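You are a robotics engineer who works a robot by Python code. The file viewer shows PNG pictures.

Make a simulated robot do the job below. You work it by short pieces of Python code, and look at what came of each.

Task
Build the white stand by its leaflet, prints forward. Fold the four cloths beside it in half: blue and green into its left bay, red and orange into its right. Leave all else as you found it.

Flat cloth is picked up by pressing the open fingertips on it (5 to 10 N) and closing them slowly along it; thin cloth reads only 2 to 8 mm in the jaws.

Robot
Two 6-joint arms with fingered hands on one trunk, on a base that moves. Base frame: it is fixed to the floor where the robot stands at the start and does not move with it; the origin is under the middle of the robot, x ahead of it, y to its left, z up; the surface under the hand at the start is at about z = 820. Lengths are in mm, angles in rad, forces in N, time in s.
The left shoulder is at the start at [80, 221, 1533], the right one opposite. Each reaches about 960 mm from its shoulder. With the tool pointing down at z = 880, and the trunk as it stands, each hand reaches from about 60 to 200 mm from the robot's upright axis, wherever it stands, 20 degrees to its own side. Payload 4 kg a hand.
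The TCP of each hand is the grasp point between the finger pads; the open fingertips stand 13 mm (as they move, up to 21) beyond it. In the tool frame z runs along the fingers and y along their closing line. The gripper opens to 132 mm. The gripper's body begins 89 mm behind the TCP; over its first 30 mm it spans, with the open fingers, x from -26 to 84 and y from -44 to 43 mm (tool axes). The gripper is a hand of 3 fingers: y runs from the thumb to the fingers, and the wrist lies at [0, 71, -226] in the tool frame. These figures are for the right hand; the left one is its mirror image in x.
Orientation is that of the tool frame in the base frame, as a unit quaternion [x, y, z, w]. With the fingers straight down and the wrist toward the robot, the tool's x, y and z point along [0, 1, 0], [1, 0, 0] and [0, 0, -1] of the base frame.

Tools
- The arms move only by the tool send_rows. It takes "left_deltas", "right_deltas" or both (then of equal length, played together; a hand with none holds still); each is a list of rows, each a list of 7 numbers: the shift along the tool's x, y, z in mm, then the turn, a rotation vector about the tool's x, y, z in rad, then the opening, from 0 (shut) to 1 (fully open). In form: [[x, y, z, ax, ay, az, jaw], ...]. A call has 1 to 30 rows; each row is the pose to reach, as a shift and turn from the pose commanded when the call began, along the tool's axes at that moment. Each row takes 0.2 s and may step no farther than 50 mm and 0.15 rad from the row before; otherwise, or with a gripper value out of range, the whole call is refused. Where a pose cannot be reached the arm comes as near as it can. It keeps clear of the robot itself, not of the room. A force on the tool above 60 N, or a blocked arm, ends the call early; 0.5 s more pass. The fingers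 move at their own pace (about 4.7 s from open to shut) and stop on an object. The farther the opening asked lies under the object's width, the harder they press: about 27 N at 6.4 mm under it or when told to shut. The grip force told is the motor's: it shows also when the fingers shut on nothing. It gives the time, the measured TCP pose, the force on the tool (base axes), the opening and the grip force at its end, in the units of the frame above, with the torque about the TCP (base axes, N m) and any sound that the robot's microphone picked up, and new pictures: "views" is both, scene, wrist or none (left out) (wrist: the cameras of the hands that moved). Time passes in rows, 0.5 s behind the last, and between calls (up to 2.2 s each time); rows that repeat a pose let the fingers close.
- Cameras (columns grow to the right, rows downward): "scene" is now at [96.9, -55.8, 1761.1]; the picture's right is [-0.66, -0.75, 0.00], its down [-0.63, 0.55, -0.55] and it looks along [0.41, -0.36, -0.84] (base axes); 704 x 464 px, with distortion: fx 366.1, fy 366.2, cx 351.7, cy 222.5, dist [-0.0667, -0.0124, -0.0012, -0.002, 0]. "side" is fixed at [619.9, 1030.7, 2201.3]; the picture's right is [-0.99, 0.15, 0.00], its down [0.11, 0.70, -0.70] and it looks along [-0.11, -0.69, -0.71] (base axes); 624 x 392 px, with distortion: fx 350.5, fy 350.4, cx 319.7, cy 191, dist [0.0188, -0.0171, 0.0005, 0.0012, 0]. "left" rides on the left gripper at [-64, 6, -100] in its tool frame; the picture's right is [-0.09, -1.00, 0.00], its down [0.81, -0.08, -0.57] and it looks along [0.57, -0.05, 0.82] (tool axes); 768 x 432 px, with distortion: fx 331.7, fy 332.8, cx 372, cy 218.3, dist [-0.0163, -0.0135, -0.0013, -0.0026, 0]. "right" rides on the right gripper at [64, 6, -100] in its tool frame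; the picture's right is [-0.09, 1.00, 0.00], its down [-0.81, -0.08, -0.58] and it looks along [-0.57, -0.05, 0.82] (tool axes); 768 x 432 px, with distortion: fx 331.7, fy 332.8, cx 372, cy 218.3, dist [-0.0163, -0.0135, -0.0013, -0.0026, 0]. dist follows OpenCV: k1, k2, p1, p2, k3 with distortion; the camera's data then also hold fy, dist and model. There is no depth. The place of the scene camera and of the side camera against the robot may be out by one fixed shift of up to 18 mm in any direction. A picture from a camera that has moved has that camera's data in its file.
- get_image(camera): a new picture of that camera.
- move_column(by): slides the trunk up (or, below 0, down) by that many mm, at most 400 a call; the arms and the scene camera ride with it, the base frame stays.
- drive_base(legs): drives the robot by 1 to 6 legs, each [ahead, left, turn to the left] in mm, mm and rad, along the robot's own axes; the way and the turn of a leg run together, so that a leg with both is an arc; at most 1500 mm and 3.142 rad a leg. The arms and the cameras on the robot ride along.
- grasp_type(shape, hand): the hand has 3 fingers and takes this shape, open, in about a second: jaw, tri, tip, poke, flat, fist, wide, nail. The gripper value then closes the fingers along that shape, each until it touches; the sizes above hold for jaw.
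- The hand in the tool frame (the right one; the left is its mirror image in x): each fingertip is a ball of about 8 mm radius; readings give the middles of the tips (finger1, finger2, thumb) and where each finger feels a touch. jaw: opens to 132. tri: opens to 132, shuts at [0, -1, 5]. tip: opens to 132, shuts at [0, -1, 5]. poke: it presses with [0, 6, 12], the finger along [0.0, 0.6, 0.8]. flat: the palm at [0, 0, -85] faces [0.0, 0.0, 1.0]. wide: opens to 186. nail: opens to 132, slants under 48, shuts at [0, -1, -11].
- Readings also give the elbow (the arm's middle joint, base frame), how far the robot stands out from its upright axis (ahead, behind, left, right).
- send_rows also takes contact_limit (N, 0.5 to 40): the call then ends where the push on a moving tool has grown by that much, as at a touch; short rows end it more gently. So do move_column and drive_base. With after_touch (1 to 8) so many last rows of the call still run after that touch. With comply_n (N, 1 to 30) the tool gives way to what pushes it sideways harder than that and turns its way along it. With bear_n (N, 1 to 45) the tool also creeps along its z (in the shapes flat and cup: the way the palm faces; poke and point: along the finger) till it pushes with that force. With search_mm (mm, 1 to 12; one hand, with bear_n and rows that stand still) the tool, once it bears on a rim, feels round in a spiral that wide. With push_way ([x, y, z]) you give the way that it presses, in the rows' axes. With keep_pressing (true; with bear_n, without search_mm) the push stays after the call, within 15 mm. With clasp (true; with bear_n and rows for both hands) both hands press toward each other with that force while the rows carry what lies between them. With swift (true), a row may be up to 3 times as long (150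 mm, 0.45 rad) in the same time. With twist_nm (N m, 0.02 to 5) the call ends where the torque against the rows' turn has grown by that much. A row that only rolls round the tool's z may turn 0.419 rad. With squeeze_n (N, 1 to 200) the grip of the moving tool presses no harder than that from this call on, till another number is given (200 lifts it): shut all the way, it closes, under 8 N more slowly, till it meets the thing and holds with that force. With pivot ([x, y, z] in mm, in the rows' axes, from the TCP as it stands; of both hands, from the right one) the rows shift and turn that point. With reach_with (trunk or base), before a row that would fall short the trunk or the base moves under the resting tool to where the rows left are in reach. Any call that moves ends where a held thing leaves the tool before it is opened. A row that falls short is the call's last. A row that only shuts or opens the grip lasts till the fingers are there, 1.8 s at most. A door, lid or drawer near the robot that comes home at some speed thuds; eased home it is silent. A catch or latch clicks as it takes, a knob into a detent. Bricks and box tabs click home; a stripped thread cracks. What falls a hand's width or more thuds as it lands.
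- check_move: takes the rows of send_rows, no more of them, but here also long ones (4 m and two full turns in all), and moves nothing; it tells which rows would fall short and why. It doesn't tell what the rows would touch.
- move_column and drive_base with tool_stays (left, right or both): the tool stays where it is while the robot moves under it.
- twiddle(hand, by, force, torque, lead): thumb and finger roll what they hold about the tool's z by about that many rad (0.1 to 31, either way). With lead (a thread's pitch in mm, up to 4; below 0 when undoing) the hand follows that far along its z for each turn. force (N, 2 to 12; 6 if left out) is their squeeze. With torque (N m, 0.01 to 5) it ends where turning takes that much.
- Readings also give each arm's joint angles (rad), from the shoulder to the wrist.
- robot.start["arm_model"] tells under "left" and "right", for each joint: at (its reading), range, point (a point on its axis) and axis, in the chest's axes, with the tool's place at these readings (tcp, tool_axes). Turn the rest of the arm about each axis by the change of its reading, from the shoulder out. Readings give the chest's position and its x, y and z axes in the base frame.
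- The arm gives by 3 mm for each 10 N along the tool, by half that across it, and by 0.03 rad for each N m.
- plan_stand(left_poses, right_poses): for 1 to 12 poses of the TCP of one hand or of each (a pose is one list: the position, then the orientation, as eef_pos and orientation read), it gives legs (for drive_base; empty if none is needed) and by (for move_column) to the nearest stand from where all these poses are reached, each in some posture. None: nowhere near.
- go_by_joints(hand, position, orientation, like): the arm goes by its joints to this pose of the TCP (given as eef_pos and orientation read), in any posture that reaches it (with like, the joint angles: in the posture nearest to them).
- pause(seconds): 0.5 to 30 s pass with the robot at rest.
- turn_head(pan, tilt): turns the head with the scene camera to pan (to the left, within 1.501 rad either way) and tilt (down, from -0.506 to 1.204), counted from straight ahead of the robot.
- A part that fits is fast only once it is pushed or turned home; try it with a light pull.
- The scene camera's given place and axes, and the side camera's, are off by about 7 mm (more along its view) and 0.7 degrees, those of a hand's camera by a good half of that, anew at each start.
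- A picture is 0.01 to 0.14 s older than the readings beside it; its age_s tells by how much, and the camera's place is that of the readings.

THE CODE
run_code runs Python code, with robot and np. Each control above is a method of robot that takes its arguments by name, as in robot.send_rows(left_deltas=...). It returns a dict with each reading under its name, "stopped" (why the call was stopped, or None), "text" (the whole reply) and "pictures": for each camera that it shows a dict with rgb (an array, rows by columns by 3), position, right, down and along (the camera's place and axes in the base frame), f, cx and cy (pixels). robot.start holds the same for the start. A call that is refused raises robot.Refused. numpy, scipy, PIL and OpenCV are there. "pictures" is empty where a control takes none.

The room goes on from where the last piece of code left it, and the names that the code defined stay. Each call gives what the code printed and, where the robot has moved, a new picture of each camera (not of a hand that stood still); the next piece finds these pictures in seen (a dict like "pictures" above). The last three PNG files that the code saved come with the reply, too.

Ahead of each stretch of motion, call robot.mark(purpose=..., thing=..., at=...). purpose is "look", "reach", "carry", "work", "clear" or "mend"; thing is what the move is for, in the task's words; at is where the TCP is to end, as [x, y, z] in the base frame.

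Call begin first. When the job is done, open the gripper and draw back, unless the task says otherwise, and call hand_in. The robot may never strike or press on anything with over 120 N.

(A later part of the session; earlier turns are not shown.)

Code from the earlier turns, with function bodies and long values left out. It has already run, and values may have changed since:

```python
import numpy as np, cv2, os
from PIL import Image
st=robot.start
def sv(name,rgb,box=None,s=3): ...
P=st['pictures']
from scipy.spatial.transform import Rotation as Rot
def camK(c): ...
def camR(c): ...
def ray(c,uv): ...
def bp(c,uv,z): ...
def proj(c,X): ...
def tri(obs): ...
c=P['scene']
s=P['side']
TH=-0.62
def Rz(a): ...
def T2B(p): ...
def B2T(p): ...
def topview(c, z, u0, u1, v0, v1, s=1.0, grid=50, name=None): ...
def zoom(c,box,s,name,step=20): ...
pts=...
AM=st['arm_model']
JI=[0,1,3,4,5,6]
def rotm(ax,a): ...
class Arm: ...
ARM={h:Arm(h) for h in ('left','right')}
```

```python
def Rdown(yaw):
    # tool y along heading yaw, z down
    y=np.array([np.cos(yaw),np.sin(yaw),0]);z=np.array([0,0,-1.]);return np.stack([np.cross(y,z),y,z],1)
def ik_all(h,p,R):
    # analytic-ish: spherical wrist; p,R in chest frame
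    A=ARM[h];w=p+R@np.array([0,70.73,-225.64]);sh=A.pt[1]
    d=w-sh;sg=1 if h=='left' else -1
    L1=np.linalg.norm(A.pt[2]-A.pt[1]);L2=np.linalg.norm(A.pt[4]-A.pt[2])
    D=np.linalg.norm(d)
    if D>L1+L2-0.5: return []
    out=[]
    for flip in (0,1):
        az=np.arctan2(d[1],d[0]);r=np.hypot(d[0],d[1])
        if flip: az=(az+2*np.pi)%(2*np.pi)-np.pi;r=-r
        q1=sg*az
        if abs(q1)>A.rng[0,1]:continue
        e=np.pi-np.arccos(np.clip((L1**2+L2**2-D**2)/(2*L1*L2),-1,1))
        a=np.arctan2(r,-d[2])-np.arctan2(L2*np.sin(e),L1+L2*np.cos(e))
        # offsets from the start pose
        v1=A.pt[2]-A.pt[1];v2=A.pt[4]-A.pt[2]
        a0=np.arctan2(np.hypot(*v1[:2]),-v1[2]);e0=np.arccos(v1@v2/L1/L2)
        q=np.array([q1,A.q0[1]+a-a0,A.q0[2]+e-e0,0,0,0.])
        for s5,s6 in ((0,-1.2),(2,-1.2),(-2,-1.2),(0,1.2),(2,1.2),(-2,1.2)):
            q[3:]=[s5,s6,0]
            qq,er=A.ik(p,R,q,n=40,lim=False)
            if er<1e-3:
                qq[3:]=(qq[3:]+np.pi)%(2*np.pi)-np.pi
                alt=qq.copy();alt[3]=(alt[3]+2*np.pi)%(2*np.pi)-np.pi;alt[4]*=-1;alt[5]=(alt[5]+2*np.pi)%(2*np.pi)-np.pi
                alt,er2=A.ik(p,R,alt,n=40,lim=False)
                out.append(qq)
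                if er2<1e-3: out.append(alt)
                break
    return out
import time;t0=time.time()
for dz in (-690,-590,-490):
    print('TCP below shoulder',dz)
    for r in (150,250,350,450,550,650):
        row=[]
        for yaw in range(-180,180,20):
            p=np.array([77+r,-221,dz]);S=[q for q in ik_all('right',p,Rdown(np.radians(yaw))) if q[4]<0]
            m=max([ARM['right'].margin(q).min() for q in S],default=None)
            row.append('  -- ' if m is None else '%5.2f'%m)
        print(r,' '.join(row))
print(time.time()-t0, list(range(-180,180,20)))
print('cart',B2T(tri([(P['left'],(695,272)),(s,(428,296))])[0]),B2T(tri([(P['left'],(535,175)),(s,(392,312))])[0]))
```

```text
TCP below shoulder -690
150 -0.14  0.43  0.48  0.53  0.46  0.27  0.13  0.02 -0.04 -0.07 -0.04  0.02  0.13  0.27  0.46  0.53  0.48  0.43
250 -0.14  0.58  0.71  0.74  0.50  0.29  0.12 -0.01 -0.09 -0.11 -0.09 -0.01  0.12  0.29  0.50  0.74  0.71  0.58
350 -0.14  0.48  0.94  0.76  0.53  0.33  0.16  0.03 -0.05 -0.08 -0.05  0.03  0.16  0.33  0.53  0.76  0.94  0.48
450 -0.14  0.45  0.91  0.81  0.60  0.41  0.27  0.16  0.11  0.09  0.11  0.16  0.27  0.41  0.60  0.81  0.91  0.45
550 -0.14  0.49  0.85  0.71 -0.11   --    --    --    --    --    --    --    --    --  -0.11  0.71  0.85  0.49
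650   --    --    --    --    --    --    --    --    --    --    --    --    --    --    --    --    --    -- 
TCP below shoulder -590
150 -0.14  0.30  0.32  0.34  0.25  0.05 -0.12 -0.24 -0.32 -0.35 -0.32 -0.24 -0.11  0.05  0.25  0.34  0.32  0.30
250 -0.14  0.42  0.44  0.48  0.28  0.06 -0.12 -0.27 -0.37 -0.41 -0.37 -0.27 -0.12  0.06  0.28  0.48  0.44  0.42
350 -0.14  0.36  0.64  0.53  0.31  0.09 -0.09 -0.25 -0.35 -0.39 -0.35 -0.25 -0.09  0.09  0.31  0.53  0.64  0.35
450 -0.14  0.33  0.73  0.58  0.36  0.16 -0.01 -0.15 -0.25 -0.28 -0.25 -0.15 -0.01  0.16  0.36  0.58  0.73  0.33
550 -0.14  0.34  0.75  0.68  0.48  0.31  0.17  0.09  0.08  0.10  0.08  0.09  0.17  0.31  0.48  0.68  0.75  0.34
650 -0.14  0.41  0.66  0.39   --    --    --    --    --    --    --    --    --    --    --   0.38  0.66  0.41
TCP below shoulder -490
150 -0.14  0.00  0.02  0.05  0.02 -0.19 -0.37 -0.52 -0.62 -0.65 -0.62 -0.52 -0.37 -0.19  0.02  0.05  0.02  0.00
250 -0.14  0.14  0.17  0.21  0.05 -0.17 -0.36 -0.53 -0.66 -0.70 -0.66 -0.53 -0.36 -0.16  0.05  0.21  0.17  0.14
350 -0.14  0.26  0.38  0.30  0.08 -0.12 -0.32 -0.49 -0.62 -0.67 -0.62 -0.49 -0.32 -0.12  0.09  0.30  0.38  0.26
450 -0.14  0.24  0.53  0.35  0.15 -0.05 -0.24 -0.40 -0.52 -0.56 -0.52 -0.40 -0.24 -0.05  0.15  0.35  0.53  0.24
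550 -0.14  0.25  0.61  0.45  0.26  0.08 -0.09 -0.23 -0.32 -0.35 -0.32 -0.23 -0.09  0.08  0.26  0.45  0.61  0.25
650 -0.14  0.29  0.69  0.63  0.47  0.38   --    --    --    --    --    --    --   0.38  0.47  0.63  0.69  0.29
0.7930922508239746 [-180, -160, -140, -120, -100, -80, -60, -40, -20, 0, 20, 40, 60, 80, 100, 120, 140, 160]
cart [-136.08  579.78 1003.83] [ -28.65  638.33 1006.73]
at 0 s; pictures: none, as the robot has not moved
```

```python
from scipy.spatial.transform import Slerp
LAST=dict(st)
def upd(r):
    for k,v in r.items():
        if k!='pictures': LAST[k]=v
    return r
def poseB(h,r=None):
    r=r or LAST
    return np.array(r[h+'_eef_pos'],float),Rot.from_quat(r[h+'_orientation']).as_matrix()
def poseT(h,r=None):
    p,R=poseB(h,r);return B2T(p),Rz(TH).T@R
def Rt(h,yaw,lean=0,tilt=0):
    a=np.radians(lean)*(-1 if h=='right' else 1)
    return Rdown(np.radians(yaw))@rotm([1,0,0],np.radians(tilt))@rotm([0,1,0],a)
def dense(W,blend=40,ds=2.0):
    # W: list of (p,R); returns dense smooth list with cost coordinate
    ps=[W[0][0]];Rs=[W[0][1]]
    for (p0,R0),(p1,R1) in zip(W[:-1],W[1:]):
        rv=Rot.from_matrix(R0.T@R1).as_rotvec()
        n=max(1,int(np.ceil(max(np.linalg.norm(np.array(p1)-p0),np.linalg.norm(rv)*333)/ds)))
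        for t in np.arange(1,n+1)/n:
            ps.append(np.array(p0)+(np.array(p1)-p0)*t);Rs.append(R0@Rot.from_rotvec(rv*t).as_matrix())
    ps=np.array(ps,float);q=Rot.from_matrix(np.array(Rs)).as_quat()
    for i in range(1,len(q)):
        if q[i]@q[i-1]<0:q[i]*=-1
    k=int(blend/ds/2)
    if k>0 and len(ps)>2:
        def sm(a):
            a=np.r_[np.repeat(a[:1],2*k,0),a,np.repeat(a[-1:],2*k,0)]
            w=np.ones(2*k+1)/(2*k+1)
            return np.stack([np.convolve(a[:,j],w,'valid') for j in range(a.shape[1])],1)
        ps=sm(ps);q=sm(q);q/=np.linalg.norm(q,axis=1,keepdims=True)
    return ps,q
def plan(h,W,v=42,w=0.13,blend=40,n=None,start=None,ease=0.22):
    W=[start or poseT(h)]+[(np.array(p,float),R) for p,R in W]
    ps,q=dense(W,blend)
    R=Rot.from_quat(q)
    cst=np.maximum(np.linalg.norm(np.diff(ps,axis=0),axis=1)/v,(R[:-1].inv()*R[1:]).magnitude()/w)+1e-9
    S=np.r_[0,np.cumsum(cst)]
    if n is None: n=max(2,int(np.ceil(S[-1]/(1-ease))))
    t=np.arange(1,n+1)/n;a=max(ease,1e-6);vm=1/(1-a)
    f=np.where(t<a,vm*t*t/(2*a),np.where(t>1-a,1-vm*(1-t)**2/(2*a),vm*(t-a/2)))
    ss=np.clip(f*S[-1],0,S[-1])
    P_=np.stack([np.interp(ss,S,ps[:,j]) for j in range(3)],1)
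    return list(zip(P_,Slerp(S,R)(ss).as_matrix()))
def rows(h,path,jaw,start=None):
    p0,R0=start or poseT(h)
    J=np.broadcast_to(jaw,(len(path),))
    return [[*map(float,R0.T@(p-p0)),*map(float,Rot.from_matrix(R0.T@R).as_rotvec()),float(j)] for (p,R),j in zip(path,J)]
def chestT(r=None):
    r=r or LAST
    A=np.array(r['chest axes']).T;u,_,vt=np.linalg.svd(A)
    return B2T(r['chest position']),Rz(TH).T@(u@vt)
def simq(h,path,chest=None,q=None):
    cp,cR=chest or chestT()
    q=np.array(LAST[h+'_joint angles'])[JI] if q is None else q
    out=[]
    for p,R in path:
        q,e=ARM[h].ik(cR.T@(p-cp),cR.T@R,q,lim=False)
        ps=ARM[h].fk(q)[2]@cR.T+cp
        out.append(dict(q=q,e=e,m=ARM[h].margin(q),sh=ps[1],el=ps[2],wr=ps[4],p=p,R=R))
    return out
def rep(h,path,chest=None,q=None,every=0):
    o=simq(h,path,chest,q);M=np.array([x['m'] for x in o]);Q=np.array([x['q'] for x in o])
    print(h,len(path),'rows; err %.4f'%max(x['e'] for x in o),'min margins',M.min(0),'max dq',np.abs(np.diff(Q,axis=0)).max() if len(Q)>1 else 0,'end q',Q[-1])
    if every:
        for x in o[::every]+[o[-1]]: print('  ',x['p'].round(),'el',x['el'].round(),'wr',x['wr'].round(),x['q'])
    return o
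def show(r,hs=('left','right')):
    print('t',r.get('clock'),'stopped:',r['stopped'])
    for h in hs:
        if h+'_eef_pos' in r:
            p,R=poseT(h,r)
            print(h,'T',p,'yaw %.2f'%np.degrees(np.arctan2(R[1,1],R[0,1])),'z',R[:,2].round(3),'F',B2T(r[h+'_ft_force']),'M',B2T(r[h+'_ft_torque']),'w',r[h+'_gripper_width'],'g',r[h+'_grip_force'])
    for l in r['text'].split('\n'):
        if not l.startswith(('left_','right_','clock','chest axes','head','stands','trunk')): print('  |',l)
d=np.degrees(-TH)
WL=[(B2T([400,480,955]),Rt('left',d-55)),(B2T([270,248,1010]),Rt('left',d-135))]
WR=[(B2T([260,-480,965]),Rt('right',d+55)),(B2T([270,-248,1010]),Rt('right',d+135))]
pl=plan('left',WL,n=22,blend=120);pr=plan('right',WR,n=22,blend=120)
rep('left',pl,every=4);rep('right',pr,every=4)
r=robot.check_move(left_deltas=rows('left',pl,0.5),right_deltas=rows('right',pr,0.5));print(r['text'])
print(bp(P['left'],[(530,175),(695,272)],620),B2T(bp(s,[(392,312),(428,296)],620)))
```

```text
left 22 rows; err 0.0001 min margins [1.16 0.49 0.16 2.15 0.01 0.83] max dq 0.11713860644656648 end q [-0.16 -0.67  2.41 -0.57 -1.33 -2.17]
   [ 16. 738. 942.] el [  -7.  451. 1235.] wr [  74.  778. 1168.] [ 0.71  0.56  0.92 -0.49 -2.   -0.81]
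   [ 27. 696. 947.] el [ -10.  389. 1197.] wr [  95.  715. 1172.] [ 0.64  0.37  1.24 -0.62 -1.96 -1.13]
   [ 45. 628. 955.] el [ -31.  296. 1164.] wr [ 112.  609. 1180.] [ 0.52  0.11  1.62 -0.71 -1.79 -1.56]
   [ 57. 530. 974.] el [ -85.  193. 1158.] wr [ 104.  477. 1200.] [ 0.36 -0.21  2.01 -0.67 -1.6  -1.91]
   [ 68. 426. 996.] el [-173.  127. 1186.] wr [  81.  356. 1222.] [ 0.11 -0.5   2.29 -0.59 -1.41 -2.13]
   [  75.  361. 1009.] el [-241.  135. 1213.] wr [  65.  291. 1235.] [-0.15 -0.66  2.4  -0.57 -1.33 -2.17]
   [  76.  359. 1010.] el [-244.  137. 1214.] wr [  64.  289. 1236.] [-0.16 -0.67  2.41 -0.57 -1.33 -2.17]
right 22 rows; err 0.0001 min margins [0.77 0.49 0.16 2.15 0.06 0.83] max dq 0.10587159786864295 end q [-0.16 -0.67  2.41 -0.57 -1.33 -2.17]
   [ 536. -380.  943.] el [ 287. -181. 1171.] wr [ 593. -338. 1169.] [ 1.09  0.18  1.49 -0.67 -1.94 -1.28]
   [ 520. -330.  951.] el [ 238. -150. 1159.] wr [ 559. -271. 1177.] [ 0.98  0.03  1.71 -0.71 -1.85 -1.5 ]
   [ 492. -248.  964.] el [ 156. -128. 1158.] wr [ 495. -177. 1190.] [ 0.76 -0.2   1.97 -0.7  -1.66 -1.78]
   [ 446. -171.  981.] el [  71. -147. 1177.] wr [ 412. -109. 1207.] [ 0.51 -0.43  2.2  -0.64 -1.48 -2.  ]
   [396. -94. 999.] el [  30. -219. 1204.] wr [ 334.  -59. 1224.] [ 0.14 -0.61  2.35 -0.59 -1.36 -2.13]
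   [ 365.  -47. 1010.] el [  49. -273. 1214.] wr [ 295.  -34. 1235.] [-0.15 -0.66  2.41 -0.57 -1.33 -2.17]
   [ 364.  -45. 1010.] el [  50. -275. 1214.] wr [ 294.  -33. 1236.] [-0.16 -0.67  2.41 -0.57 -1.33 -2.17]
right hand would fall short: row 13, 14, 15, 16, 17, 18, 19, 20, 21, 22 (row 13: the arm would meet the robot's body; short by 7.0 mm and 0.035 rad; another posture of the arm reaches the last pose; with reach_with the robot looks for a place from which the rows are in reach)
left fingertips at the last pose, as now bent (base frame): [[208.0, 204.0, 1005.0], [225.0, 187.0, 1005.0], [322.0, 301.0, 1006.0]]
right fingertips at the last pose, as now bent (base frame): [[209.0, -204.0, 1005.0], [226.0, -187.0, 1005.0], [322.0, -301.0, 1006.0]]
[[ 201.06  727.23  620.  ]
 [-183.61  888.38  620.  ]] [[ -57.27  366.28  620.  ]
 [-187.72  208.64  620.  ]]
at 0 s; pictures: scene, side
```

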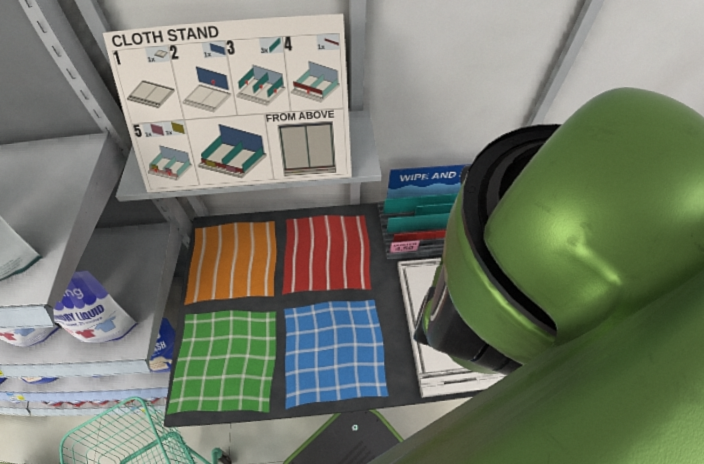

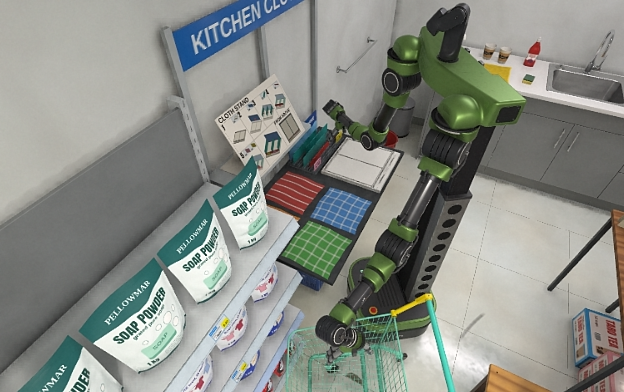

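```python
def plane_from(c,a,b):
    d=ray(c,[a,b]);n=np.cross(d[0],d[1]);return n/np.linalg.norm(n),np.array(c['position'],float)
n1,p1=plane_from(P['left'],(692,250),(766,168))
for uv in [(428,296),(452,390)]:
    dd=ray(s,uv)[0];t=(p1-s['position'])@n1/(dd@n1);print(B2T(s['position']+dd*t))
WL=[(B2T([420,470,950]),Rt('left',d-60)),(B2T([320,260,1000]),Rt('left',d-135))]
WR=[(B2T([350,-500,955]),Rt('right',d+50)),(B2T([320,-260,1000]),Rt('right',d+135))]
pl=plan('left',WL,n=23,blend=120);pr=plan('right',WR,n=23,blend=120)
rep('left',pl);rep('right',pr,every=4)
r=robot.check_move(left_deltas=rows('left',pl,0.5),right_deltas=rows('right',pr,0.5));print(r['text'])
```

```text
[-178.05  311.22  783.78]
[-349.15  638.11  782.91]
left 23 rows; err 0.0000 min margins [1.16 0.64 0.26 2.16 0.01 0.71] max dq 0.10817683924301535 end q [-0.06 -0.52  2.31 -0.52 -1.32 -2.29]
right 23 rows; err 0.0001 min margins [0.78 0.64 0.26 2.15 0.06 0.71] max dq 0.07364696410157368 end q [-0.06 -0.52  2.31 -0.52 -1.32 -2.29]
   [ 538. -380.  943.] el [ 288. -181. 1171.] wr [ 595. -338. 1169.] [ 1.09  0.18  1.49 -0.67 -1.94 -1.27]
   [ 551. -316.  947.] el [ 264. -156. 1163.] wr [ 593. -258. 1173.] [ 0.92  0.1   1.61 -0.7  -1.88 -1.41]
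   [ 569. -211.  955.] el [ 233. -134. 1158.] wr [ 576. -141. 1181.] [ 0.64  0.    1.74 -0.71 -1.76 -1.62]
   [ 520. -143.  970.] el [ 154. -141. 1158.] wr [ 491.  -79. 1196.] [ 0.44 -0.21  2.   -0.67 -1.59 -1.9 ]
   [462. -80. 986.] el [  92. -179. 1173.] wr [ 404.  -39. 1212.] [ 0.2  -0.4   2.2  -0.6  -1.42 -2.13]
   [417. -32. 998.] el [  75. -223. 1186.] wr [ 348.  -17. 1224.] [-0.03 -0.51  2.3  -0.53 -1.33 -2.27]
   [ 412.  -26. 1000.] el [  75. -228. 1188.] wr [ 342.  -14. 1226.] [-0.06 -0.52  2.31 -0.52 -1.32 -2.29]
every row is in reach
left fingertips at the last pose, as now bent (base frame): [[258.0, 216.0, 995.0], [275.0, 199.0, 995.0], [372.0, 313.0, 997.0]]
right fingertips at the last pose, as now bent (base frame): [[259.0, -216.0, 995.0], [276.0, -199.0, 995.0], [372.0, -313.0, 996.0]]
at 0 s; pictures: scene, side
```

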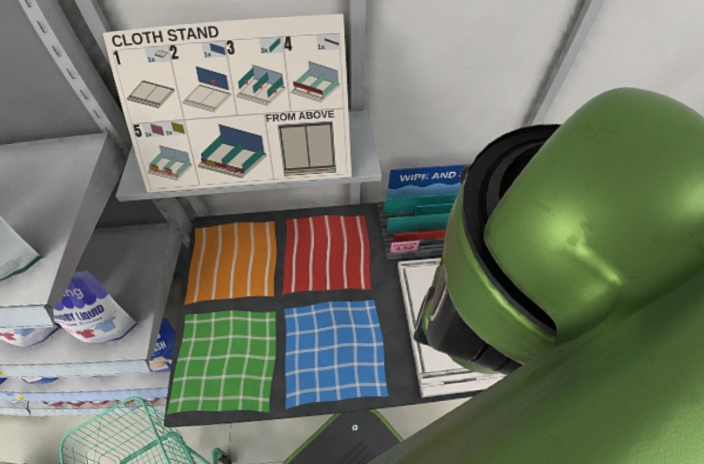

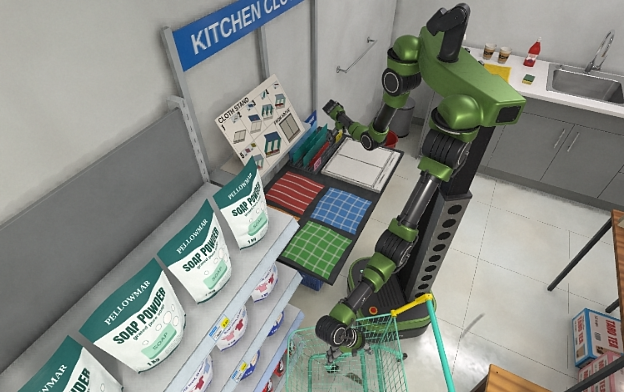

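```python
BOX={'leafshelf':((600,850),(-108,455),(1148,1185)),'leaf1':((640,850),(-50,390),(1185,1290)),'leaf2':((680,850),(-50,390),(1290,1460)),
'goods':((355,850),(482,1500),(0,1500)),'wall':((850,950),(-2000,2000),(0,2500))}
def boxd(p,b):
    lo=np.array([x[0] for x in b]);hi=np.array([x[1] for x in b]);return np.linalg.norm(np.maximum(0,np.maximum(lo-p,p-hi)),axis=-1)
def spheres(h,x):
    S=[]
    for t in np.linspace(0.3,1,5):S.append((*(x['sh']+(x['el']-x['sh'])*t),58 if t>.9 else 48))
    for t in np.linspace(0,1,9)[1:]:S.append((*(x['el']+(x['wr']-x['el'])*t),55 if (t==1 or t<.4) else 38))
    sg=1 if h=='right' else -1
    for q,rr in (((0,40,-190),45),((0,15,-150),42),((0,0,-112),44),((sg*64,6,-105),24),((0,25,-70),26),((0,-25,-70),20),((0,12,-35),24),((0,-12,-35),16)):
        S.append((*(x['p']+x['R']@np.array(q,float)),rr))
    return np.array(S)
def clear(h,o,boxes=None):
    res={}
    for k,b in (boxes or BOX).items():
        dd=[(boxd(S[:,:3],b)-S[:,3]) for S in (spheres(h,x) for x in o)]
        dd=np.array(dd);i,j=np.unravel_index(dd.argmin(),dd.shape);res[k]=(round(float(dd.min())),int(i),int(j))
    print(h,'clearance',{k:v for k,v in res.items() if v[0]<150});return res
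WR=[(B2T([305,-490,950]),Rt('right',d+45)),(B2T([320,-260,1000]),Rt('right',d+135))]
pr=plan('right',WR,n=23,blend=120)
clear('left',rep('left',pl));clear('right',rep('right',pr))
r=robot.check_move(left_deltas=rows('left',pl,0.5),right_deltas=rows('right',pr,0.5));print(r['text'])
```

```text
left 23 rows; err 0.0000 min margins [1.16 0.64 0.26 2.16 0.01 0.71] max dq 0.10817683924301535 end q [-0.06 -0.52  2.31 -0.52 -1.32 -2.29]
left clearance {}
right 23 rows; err 0.0001 min margins [0.78 0.64 0.26 2.15 0.06 0.71] max dq 0.07471441546957525 end q [-0.06 -0.52  2.31 -0.52 -1.32 -2.29]
right clearance {'leafshelf': (21, 8, 12), 'leaf1': (88, 8, 12)}
every row is in reach
left fingertips at the last pose, as now bent (base frame): [[258.0, 216.0, 995.0], [275.0, 199.0, 995.0], [372.0, 313.0, 997.0]]
right fingertips at the last pose, as now bent (base frame): [[259.0, -216.0, 995.0], [276.0, -199.0, 995.0], [372.0, -313.0, 996.0]]
at 0 s; pictures: scene, side
```

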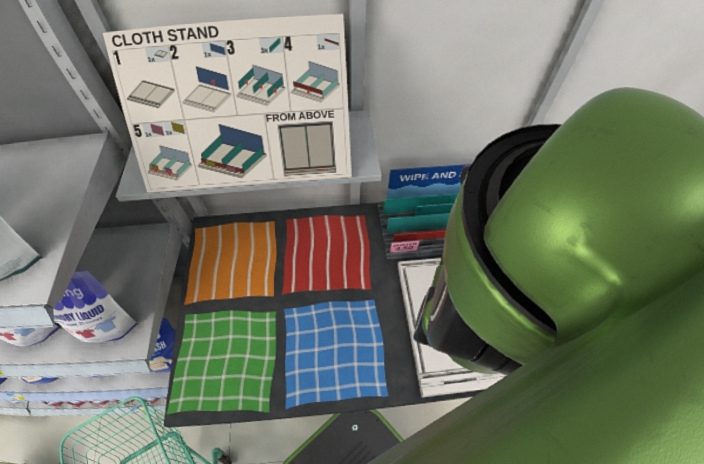

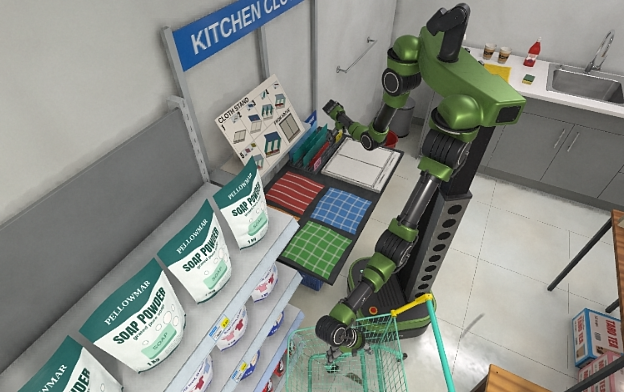

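```python
LOG=[]
def keep(r,tag):
    for k,v in r['pictures'].items(): LOG.append(dict(tag=tag,cam=k,c=v,r={a:b for a,b in LAST.items() if a not in('pictures','arm_model')}))
def snap(tag,cams=('scene','left','right')):
    out={}
    for k in cams:
        r=robot.get_image(camera=k);keep(r,tag);out[k]=r['pictures'][k]
    return out
keep(st,'start')
def mark(purpose,thing,pT): robot.mark(purpose=purpose,thing=thing,at=[float(x) for x in T2B(pT)])
WR2=[(B2T([300,-480,950]),Rt('right',d+65)),(B2T([320,-260,1000]),Rt('right',d+135))]
pr2=plan('right',WR2,n=23,blend=120)
cl=clear('right',rep('right',pr2))
r=robot.check_move(left_deltas=rows('left',pl,0.5),right_deltas=rows('right',pr2,0.5));print(r['text'][:200])
if r['text'].startswith('every row') and cl['leafshelf'][0]>21: pr=pr2
mark('reach','blue header of the stand',pr[-1][0])
r=upd(robot.send_rows(left_deltas=rows('left',pl,0.3),right_deltas=rows('right',pr,0.3)));show(r)
V1=snap('ready')
```

```text
right 23 rows; err 0.0001 min margins [0.77 0.64 0.26 2.15 0.06 0.71] max dq 0.08647828839715993 end q [-0.06 -0.52  2.31 -0.52 -1.32 -2.29]
right clearance {'leafshelf': (43, 9, 12), 'leaf1': (110, 10, 12)}
right hand would fall short: row 16, 17, 18, 19, 20, 21, 22, 23 (row 16: the arm would meet the robot's body; short by 5.0 mm and 0.017 rad; another posture of the arm reaches the last pose; with reac
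t 5.2 stopped: None
left T [ 108.97  397.25 1000.2 ] yaw -99.40 z [ 0.01  0.   -1.  ] F [-0.4   0.21  0.  ] M [-0.02 -0.03 -0.01] w 39.2 g 0.0
right T [ 411.44  -26.1  1000.  ] yaw 170.70 z [ 0.  0. -1.] F [ 0.01 -0.36  0.4 ] M [0.04 0.03 0.  ] w 39.4 g 0.0
  | left joints allow a turn about the tool's z of: [0.524, -0.873]
  | right joints allow a turn about the tool's z of: [0.873, -0.524]
  | robot x, y, heading: [-0.8, -1.1, -0.003]
  | chest position: [0.3, 0.0, 1532.6]
at 5 s; pictures: scene, right, left, side
```

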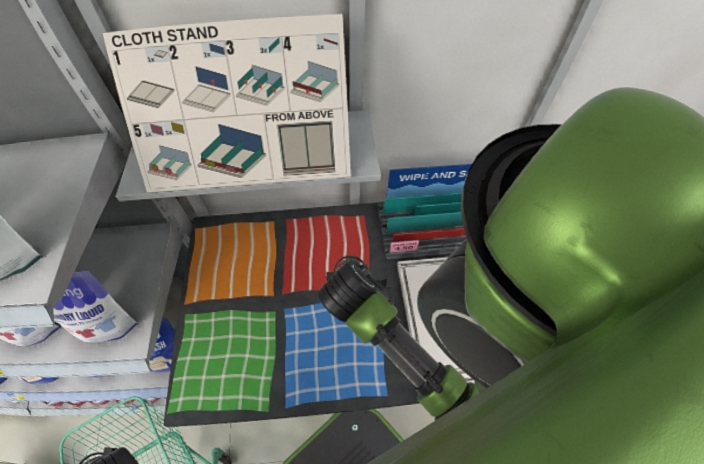

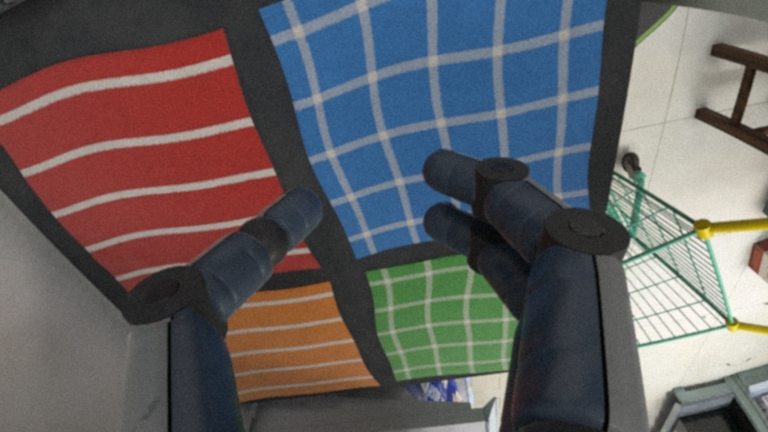

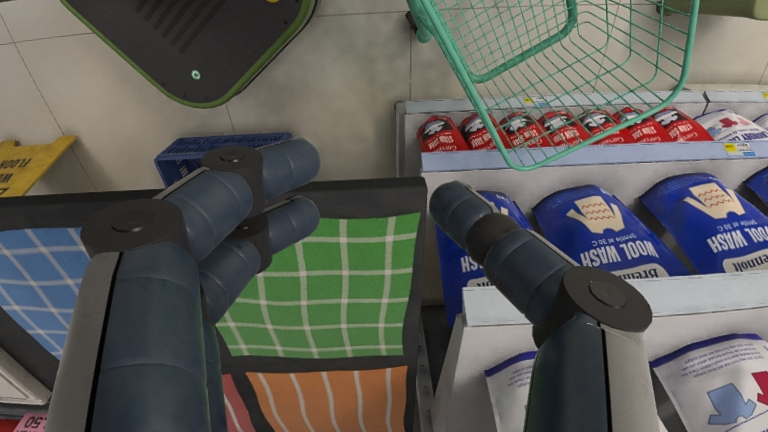

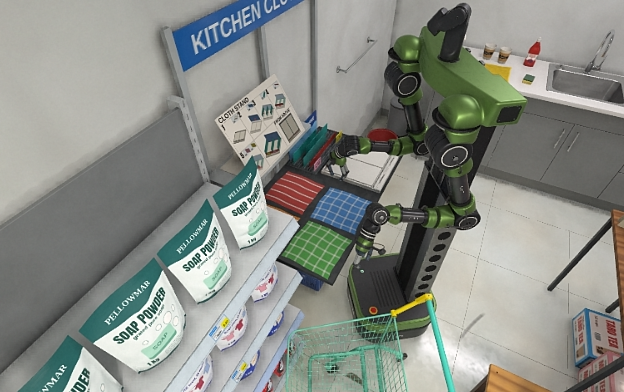

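```python
V1['side']=robot.get_image(camera='side')['pictures']['side']
print('sign',B2T(bp(V1['left'],[(75,137),(25,193),(40,148),(10,140),(0,150)],0)))
print('crate top?',B2T(bp(V1['left'],[(155,160),(180,138),(290,133)],0)),B2T(bp(V1['left'],[(155,160),(180,138),(290,133)],200)))
print('base',B2T(bp(V1['left'],[(60,0),(150,85),(205,107),(250,80),(305,20),(316,0)],215)))
topview(V1['left'],0,-400,1000,-1000,1000,0.6,grid=100,name='a.png')
topview(V1['side'],0,-700,1000,-1500,700,0.6,grid=100,name='b.png')
print('cart handle',B2T(tri([(V1['right'],(702,229)),(V1['side'],(392,312))])[0]))
print('cart rim',B2T(bp(V1['left'],[(520,167),(410,0),(680,85)],620)))
```

```text
sign [[  403.85  -658.45     0.  ]
 [  606.66 -1001.75     0.  ]
 [  431.69  -815.26     0.  ]
 [  391.5   -912.84     0.  ]
 [  424.02  -980.51     0.  ]]
crate top? [[ 511.91 -411.26    0.  ]
 [ 437.73 -286.84    0.  ]
 [ 448.17   98.01    0.  ]] [[ 426.88 -263.57  200.  ]
 [ 366.19 -161.78  200.  ]
 [ 374.73  153.09  200.  ]]
base [[  12.57 -304.87  215.  ]
 [ 216.34 -173.5   215.  ]
 [ 282.26  -51.91  215.  ]
 [ 224.62   85.7   215.  ]
 [ 104.37  248.37  215.  ]
 [  67.35  280.07  215.  ]]
cart handle [-64.8  381.45 659.67]
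cart rim [[302.22 626.16 620.  ]
 [ 64.45 449.53 620.  ]
 [185.52 838.55 620.  ]]
at 5 s; pictures: a.png, b.png
```

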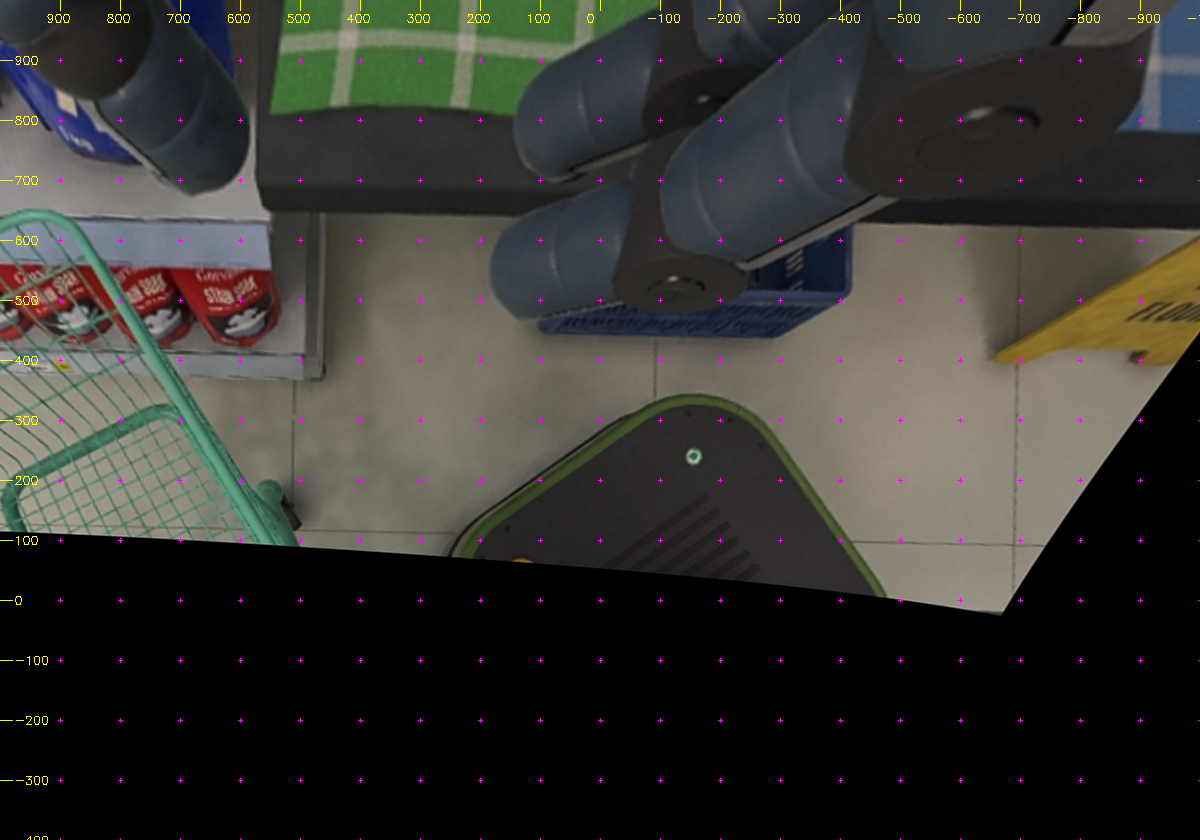

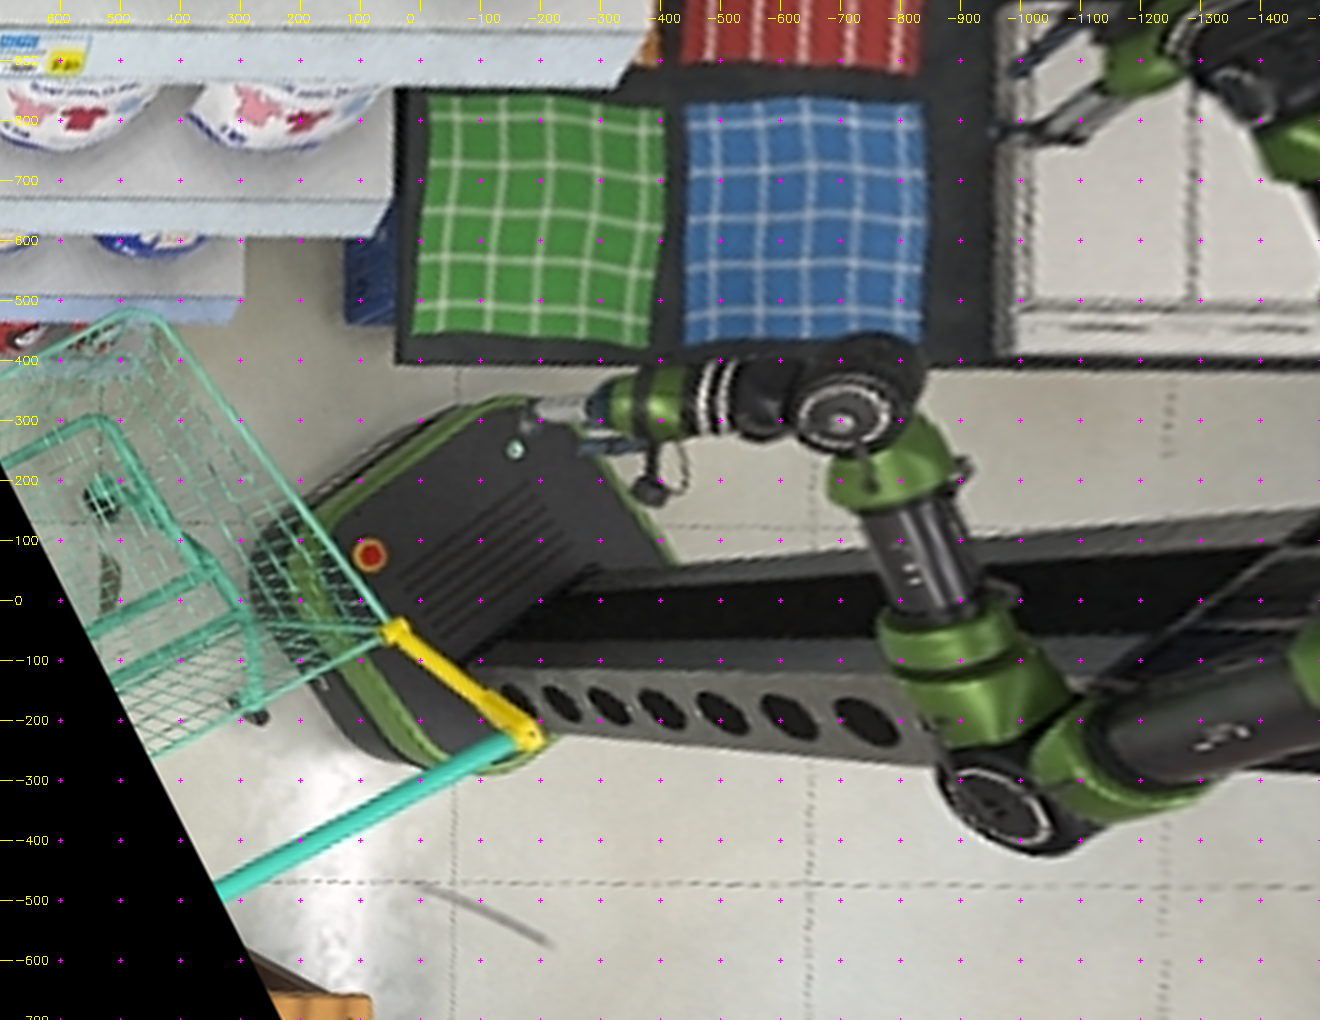

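```python
def bp_tool(c,r,h,uv,xt):
    p,R=poseB(h,r);o=(np.array(c['position'])-p)@R;dd=ray(c,uv)@R
    t=(xt-o[0])/dd[:,0];return o+dd*t[:,None]
c=V1['right']
print(LAST['right_fingertips'],LAST['left_fingertips'])
im=zoom(c,(100,120,660,400),2.4,None)
p,R=poseB('right')
for f in LAST['right_fingertips']:
    uv=proj(c,p+R@np.array(f))[0];dist=np.linalg.norm(p+R@np.array(f)-c['position'])
    cv2.circle(im,(int((uv[0]-100)*2.4),int((uv[1]-120)*2.4)),int(8/dist*332*2.4),(255,0,0),1)
Image.fromarray(im).save('a.png')
c=V1['left'];im=zoom(c,(60,110,680,400),2.2,None)
p,R=poseB('left')
for f in LAST['left_fingertips']:
    uv=proj(c,p+R@np.array(f))[0];dist=np.linalg.norm(p+R@np.array(f)-c['position'])
    cv2.circle(im,(int((uv[0]-60)*2.2),int((uv[1]-110)*2.2)),int(8/dist*332*2.2),(255,0,0),1)
Image.fromarray(im).save('b.png')
print('finger1 joints',bp_tool(V1['right'],LAST,'right',[(502,168),(588,229)],22))
print('thumb joints',bp_tool(V1['right'],LAST,'right',[(160,293)],11))
print('open: finger1',bp_tool(P['right'],st,'right',[(602,168),(630,238)],22))
```

```text
[[11.8, 27.8, 5.0], [-11.6, 27.5, 4.9], [-0.3, -27.9, 3.1]] [[-11.6, 28.4, 5.5], [12.7, 28.3, 5.5], [0.6, -28.3, 4.1]]
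finger1 joints [[ 22.    37.21 -21.73]
 [ 22.    45.19 -49.05]]
thumb joints [[ 11.   -46.76 -47.72]]
open: finger1 [[ 22.    61.02 -23.81]
 [ 22.    50.98 -51.34]]
at 5 s; pictures: a.png, b.png
```

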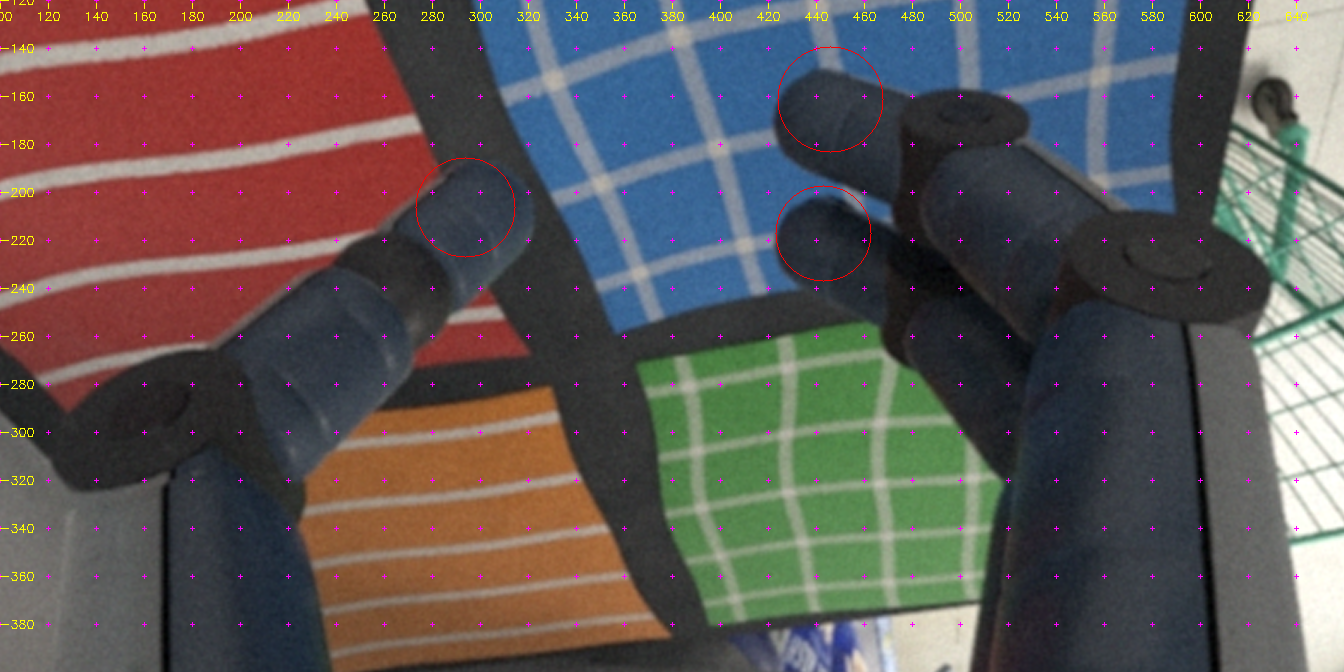

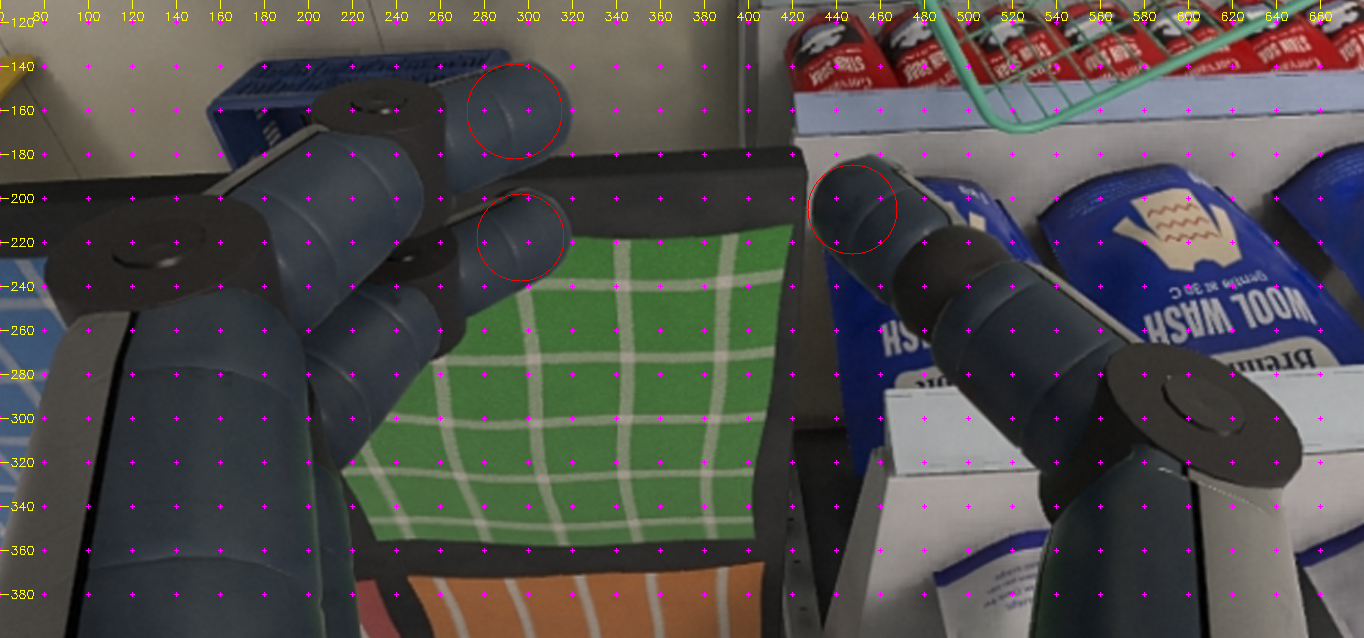

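```python
def chest_at(u,v,hd,z): return np.array([u,v,z],float),Rz(np.radians(hd))
def best(h,p,R,ch):
    cp,cR=ch;S=[q for q in ik_all(h,cR.T@(np.array(p,float)-cp),cR.T@R) if q[4]<0]
    if not S: return None
    return max(S,key=lambda q:ARM[h].margin(q).min())
def tasks(lean):
    return [('hdr pick','right',(790,-368,960),Rt('right',180,0)),('hdr lift','right',(790,-368,1075),Rt('right',180,0)),('hdr place','right',(568,-372,960),Rt('right',180,0)),
    ('t1 pick','right',(690,-308,870),Rt('right',180,lean)),('t1 lift','right',(690,-308,1070),Rt('right',180,lean)),('t3 pick','right',(757,-303,870),Rt('right',180,lean)),('t3 lift','right',(757,-303,1070),Rt('right',180,lean)),
    ('mid hi','right',(418,-372,960),Rt('right',90,lean)),('mid','right',(418,-372,870),Rt('right',90,lean)),('right hi','right',(418,-558,960),Rt('right',90,lean)),('right','right',(418,-558,870),Rt('right',90,lean)),
    ('lip pick','right',(655,-365,836),Rt('right',180,0)),('lip place','right',(265,-372,836),Rt('right',180,0)),
    ('pink pick','right',(620,-200,850),Rt('right',180,0)),('pink place','right',(243,-465,850),Rt('right',180,0)),('pink hi','right',(243,-465,950),Rt('right',180,0))]
for (u,v,z,lean) in [(60,-372,1533,0),(60,-372,1533,15),(90,-372,1533,15),(60,-372,1480,15),(70,-350,1500,15)]:
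    ch=chest_at(u,v,0,z);print('---',u,v,z,lean)
    print('; '.join('%s %s'%(n,'--' if (q:=best(h,p,R,ch)) is None else '%.2f(J%d) e%.2f'%(ARM[h].margin(q).min(),ARM[h].margin(q).argmin()+1,q[2])) for n,h,p,R in tasks(lean)))
```

```text
--- 60 -372 1533 0
hdr pick 0.44(J6) e0.48; hdr lift 0.27(J6) e1.00; hdr place 0.46(J6) e1.63; t1 pick 0.52(J3) e0.55; t1 lift 0.39(J6) e1.35; t3 pick --; t3 lift 0.40(J6) e1.01; mid hi -0.20(J5) e1.69; mid 0.03(J5) e1.41; right hi 0.06(J5) e1.97; right 0.26(J5) e1.70; lip pick 0.64(J6) e0.81; lip place 0.55(J1) e1.73; pink pick --; pink place 0.53(J2) e1.91; pink hi 0.32(J3) e2.24
--- 60 -372 1533 15
hdr pick 0.44(J6) e0.48; hdr lift 0.27(J6) e1.00; hdr place 0.46(J6) e1.63; t1 pick 0.52(J6) e0.76; t1 lift 0.40(J6) e1.45; t3 pick --; t3 lift 0.37(J6) e1.14; mid hi -0.10(J5) e1.78; mid 0.11(J5) e1.50; right hi 0.24(J5) e2.07; right 0.43(J5) e1.79; lip pick 0.64(J6) e0.81; lip place 0.55(J1) e1.73; pink pick --; pink place 0.53(J2) e1.91; pink hi 0.32(J3) e2.24
--- 90 -372 1533 15
hdr pick 0.39(J6) e0.80; hdr lift 0.27(J6) e1.17; hdr place 0.50(J6) e1.71; t1 pick 0.54(J6) e0.94; t1 lift 0.42(J6) e1.57; t3 pick --; t3 lift 0.39(J6) e1.29; mid hi -0.15(J5) e1.83; mid 0.07(J5) e1.55; right hi 0.22(J5) e2.12; right 0.41(J5) e1.84; lip pick 0.63(J6) e0.97; lip place 0.41(J1) e1.74; pink pick -0.10(J3) e-0.07; pink place 0.33(J1) e1.92; pink hi 0.32(J3) e2.25
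--- 60 -372 1480 15
hdr pick 0.34(J6) e0.80; hdr lift 0.24(J6) e1.11; hdr place 0.40(J6) e1.76; t1 pick 0.46(J6) e1.03; t1 lift 0.39(J6) e1.55; t3 pick 0.45(J6) e0.50; t3 lift 0.36(J6) e1.25; mid hi -0.22(J5) e1.92; mid -0.02(J5) e1.67; right hi 0.12(J5) e2.21; right 0.32(J5) e1.96; lip pick 0.51(J6) e1.08; lip place 0.55(J1) e1.91; pink pick 0.68(J3) e0.71; pink place 0.47(J3) e2.09; pink hi 0.17(J3) e2.40
--- 70 -350 1500 15
hdr pick 0.30(J6) e0.86; hdr lift 0.21(J6) e1.18; hdr place 0.39(J6) e1.78; t1 pick 0.42(J6) e1.05; t1 lift 0.36(J6) e1.59; t3 pick 0.40(J6) e0.56; t3 lift 0.33(J6) e1.31; mid hi -0.17(J5) e1.93; mid 0.04(J5) e1.68; right hi 0.22(J5) e2.20; right 0.42(J5) e1.93; lip pick 0.49(J6) e1.09; lip place 0.53(J1) e1.88; pink pick 0.74(J3) e0.78; pink place 0.44(J2) e2.05; pink hi 0.20(J3) e2.37
at 5 s; pictures: none, as the robot has not moved
```

```python
def quick(h,p,R,ch):
    cp,cR=ch;p=cR.T@(np.array(p,float)-cp);R=cR.T@R
    A=ARM[h];w=p+R@np.array([0,70.73,-225.64]);d=w-A.pt[1];L1,L2=377.0,344.0;D=np.linalg.norm(d)
    if D>L1+L2-1: return -0.5-(D-720)/300,None
    az=np.arctan2(d[1],d[0]);r=np.hypot(d[0],d[1]);e=np.pi-np.arccos((L1**2+L2**2-D**2)/(2*L1*L2))
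    a=np.arctan2(r,-d[2])-np.arctan2(L2*np.sin(e),L1+L2*np.cos(e))
    sg=1 if h=='left' else -1
    q,er=A.ik(p,R,[sg*az,a-0.1,e,0,-1.2,0],n=25,lim=False)
    q[3:]=(q[3:]+np.pi)%(2*np.pi)-np.pi
    if q[4]>0: q[3]=(q[3]+2*np.pi)%(2*np.pi)-np.pi;q[4]*=-1;q[5]=(q[5]+2*np.pi)%(2*np.pi)-np.pi
    m=A.margin(q);m[2]=min(m[2],q[2]-0.4)
    return (m.min() if er<1e-2 else -1),q
def tasks2(lean):
    R_,L_='right','left'
    return [('hdr pick',R_,(790,-368,960),Rt(R_,180,0)),('hdr lift',R_,(790,-368,1010),Rt(R_,180,0)),
    ('t1 pick',R_,(690,-308,870),Rt(R_,180,lean)),('t3 pick',R_,(757,-303,870),Rt(R_,180,lean)),('t3 lift',R_,(757,-303,1070),Rt(R_,180,lean)),
    ('t2 pick',L_,(725,-412,870),Rt(L_,180,lean)),('left hi',L_,(418,-186,930),Rt(L_,-90,lean)),
    ('mid hi',R_,(410,-372,905),Rt(R_,90,lean)),('right hi',R_,(418,-558,930),Rt(R_,90,lean)),
    ('lip pick',R_,(655,-365,836),Rt(R_,180,0)),('lip place',R_,(265,-372,900),Rt(R_,180,0)),
    ('pink pick',R_,(620,-200,850),Rt(R_,180,0)),('pink hi',R_,(243,-465,920),Rt(R_,180,0)),
    ('yel pick',L_,(620,-525,850),Rt(L_,180,0)),('yel hi',L_,(243,-280,920),Rt(L_,180,0))]
res=[]
for u in (40,70,100):
  for v in (-372,-345,-320,-295):
    for z in (1533,1505,1475):
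      for lean in (15,25):
        ch=chest_at(u,v,0,z);ms=[quick(h,p,R,ch)[0] for n,h,p,R in tasks2(lean)]
        res.append((min(ms),u,v,z,lean,np.round(ms,2)))
res.sort(key=lambda x:-x[0])
print([t[0] for t in tasks2(0)])
for x in res[:12]:print(x[1:])
```

```text
['hdr pick', 'hdr lift', 't1 pick', 't3 pick', 't3 lift', 't2 pick', 'left hi', 'mid hi', 'right hi', 'lip pick', 'lip place', 'pink pick', 'pink hi', 'yel pick', 'yel hi']
(70, -345, 1505, 25, array([0.3 , 0.25, 0.26, 0.11, 0.31, 0.28, 0.26, 0.02, 0.44, 0.49, 0.48, 0.37, 0.3 , 0.13, 0.36]))
(40, -345, 1475, 25, array([0.28, 0.23, 0.24, 0.05, 0.3 , 0.26, 0.24, 0.01, 0.4 , 0.42, 0.41, 0.37, 0.22, 0.13, 0.28]))
(100, -320, 1505, 25, array([ 0.24,  0.2 ,  0.22,  0.13,  0.29,  0.42,  0.14, -0.  ,  0.39,  0.43,  0.39,  0.62,  0.22,  0.16,  0.27]))
(100, -372, 1533, 25, array([ 0.39,  0.33,  0.37,  0.12,  0.38,  0.22,  0.36, -0.  ,  0.36,  0.62,  0.37,  0.18,  0.25,  0.32,  0.25]))
(100, -345, 1505, 25, array([ 0.29,  0.25,  0.3 ,  0.2 ,  0.34,  0.34,  0.21, -0.04,  0.41,  0.5 ,  0.38,  0.52,  0.24,  0.35,  0.26]))
(70, -345, 1505, 15, array([ 0.3 ,  0.25,  0.41,  0.13,  0.32,  0.34,  0.16, -0.04,  0.32,  0.49,  0.48,  0.37,  0.3 ,  0.13,  0.36]))
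(100, -372, 1533, 15, array([ 0.39,  0.33,  0.55,  0.07,  0.39,  0.44,  0.27, -0.04,  0.27,  0.62,  0.37,  0.18,  0.25,  0.32,  0.25]))
(70, -345, 1475, 25, array([ 0.27,  0.23,  0.28,  0.19,  0.32,  0.31,  0.2 , -0.05,  0.36,  0.44,  0.39,  0.53,  0.21,  0.36,  0.27]))
(100, -320, 1505, 15, array([ 0.24,  0.2 ,  0.37,  0.32,  0.29,  0.46,  0.07, -0.05,  0.39,  0.43,  0.39,  0.62,  0.22,  0.16,  0.27]))
(100, -320, 1475, 25, array([ 0.21,  0.18,  0.25,  0.18,  0.3 ,  0.43,  0.07, -0.07,  0.3 ,  0.39,  0.35,  0.75,  0.19,  0.38,  0.27]))
(100, -372, 1505, 25, array([ 0.35,  0.3 ,  0.39,  0.28,  0.38,  0.26,  0.31, -0.07,  0.3 ,  0.57,  0.37,  0.39,  0.25,  0.49,  0.25]))
(70, -372, 1475, 25, array([ 0.33,  0.28,  0.36,  0.26,  0.37,  0.24,  0.29, -0.08,  0.29,  0.5 ,  0.44,  0.4 ,  0.24,  0.5 ,  0.24]))
at 5 s; pictures: none, as the robot has not moved
```

```python
TH=-0.628
def base_now():
    x,y,hd=LAST['robot x, y, heading'];p=B2T([x,y,0]);return p[0],p[1],hd-TH
def leg_to(u,v,hd):
    u0,v0,h0=base_now();th=np.radians(hd)-h0
    D=Rz(h0)[:2,:2].T@np.array([u-u0,v-v0])
    V=np.eye(2) if abs(th)<1e-6 else np.array([[np.sin(th),-(1-np.cos(th))],[1-np.cos(th),np.sin(th)]])/th
    a=np.linalg.solve(V,D);return [float(a[0]),float(a[1]),float(th)]
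lg=leg_to(70,-345,0);print(lg)
mark('reach','blue header of the stand',(390,-605,1000))
r=upd(robot.drive_base(legs=[lg]));show(r);print(base_now())
r=upd(robot.turn_head(pan=0.0,tilt=1.1));print(LAST['head pan, tilt'])
V2=snap('stand1',('scene','left','right','side'))
```

```text
[-39.68002670429273, -354.2554879035921, -0.625]
t 8.2 stopped: None
left T [ 390.92  -87.89 1000.3 ] yaw -135.01 z [ 0. -0. -1.] F [-0.48  0.15 -0.1 ] M [-0.01 -0.07 -0.02] w 39.2 g 0.1
right T [ 389.98 -608.1   999.9 ] yaw 134.93 z [-0.  0. -1.] F [-0.4   0.21  0.4 ] M [-0.02 -0.04  0.01] w 39.4 g 0.1
  | robot x, y, heading: [-146.1, -323.5, -0.629]
  | chest position: [-146.3, -323.1, 1532.6]
(np.float64(71.84042372609252), np.float64(-347.61532405642805), -0.0010000000000000009)
[0.0, 1.1]
at 10 s; pictures: scene, right, left, side
```

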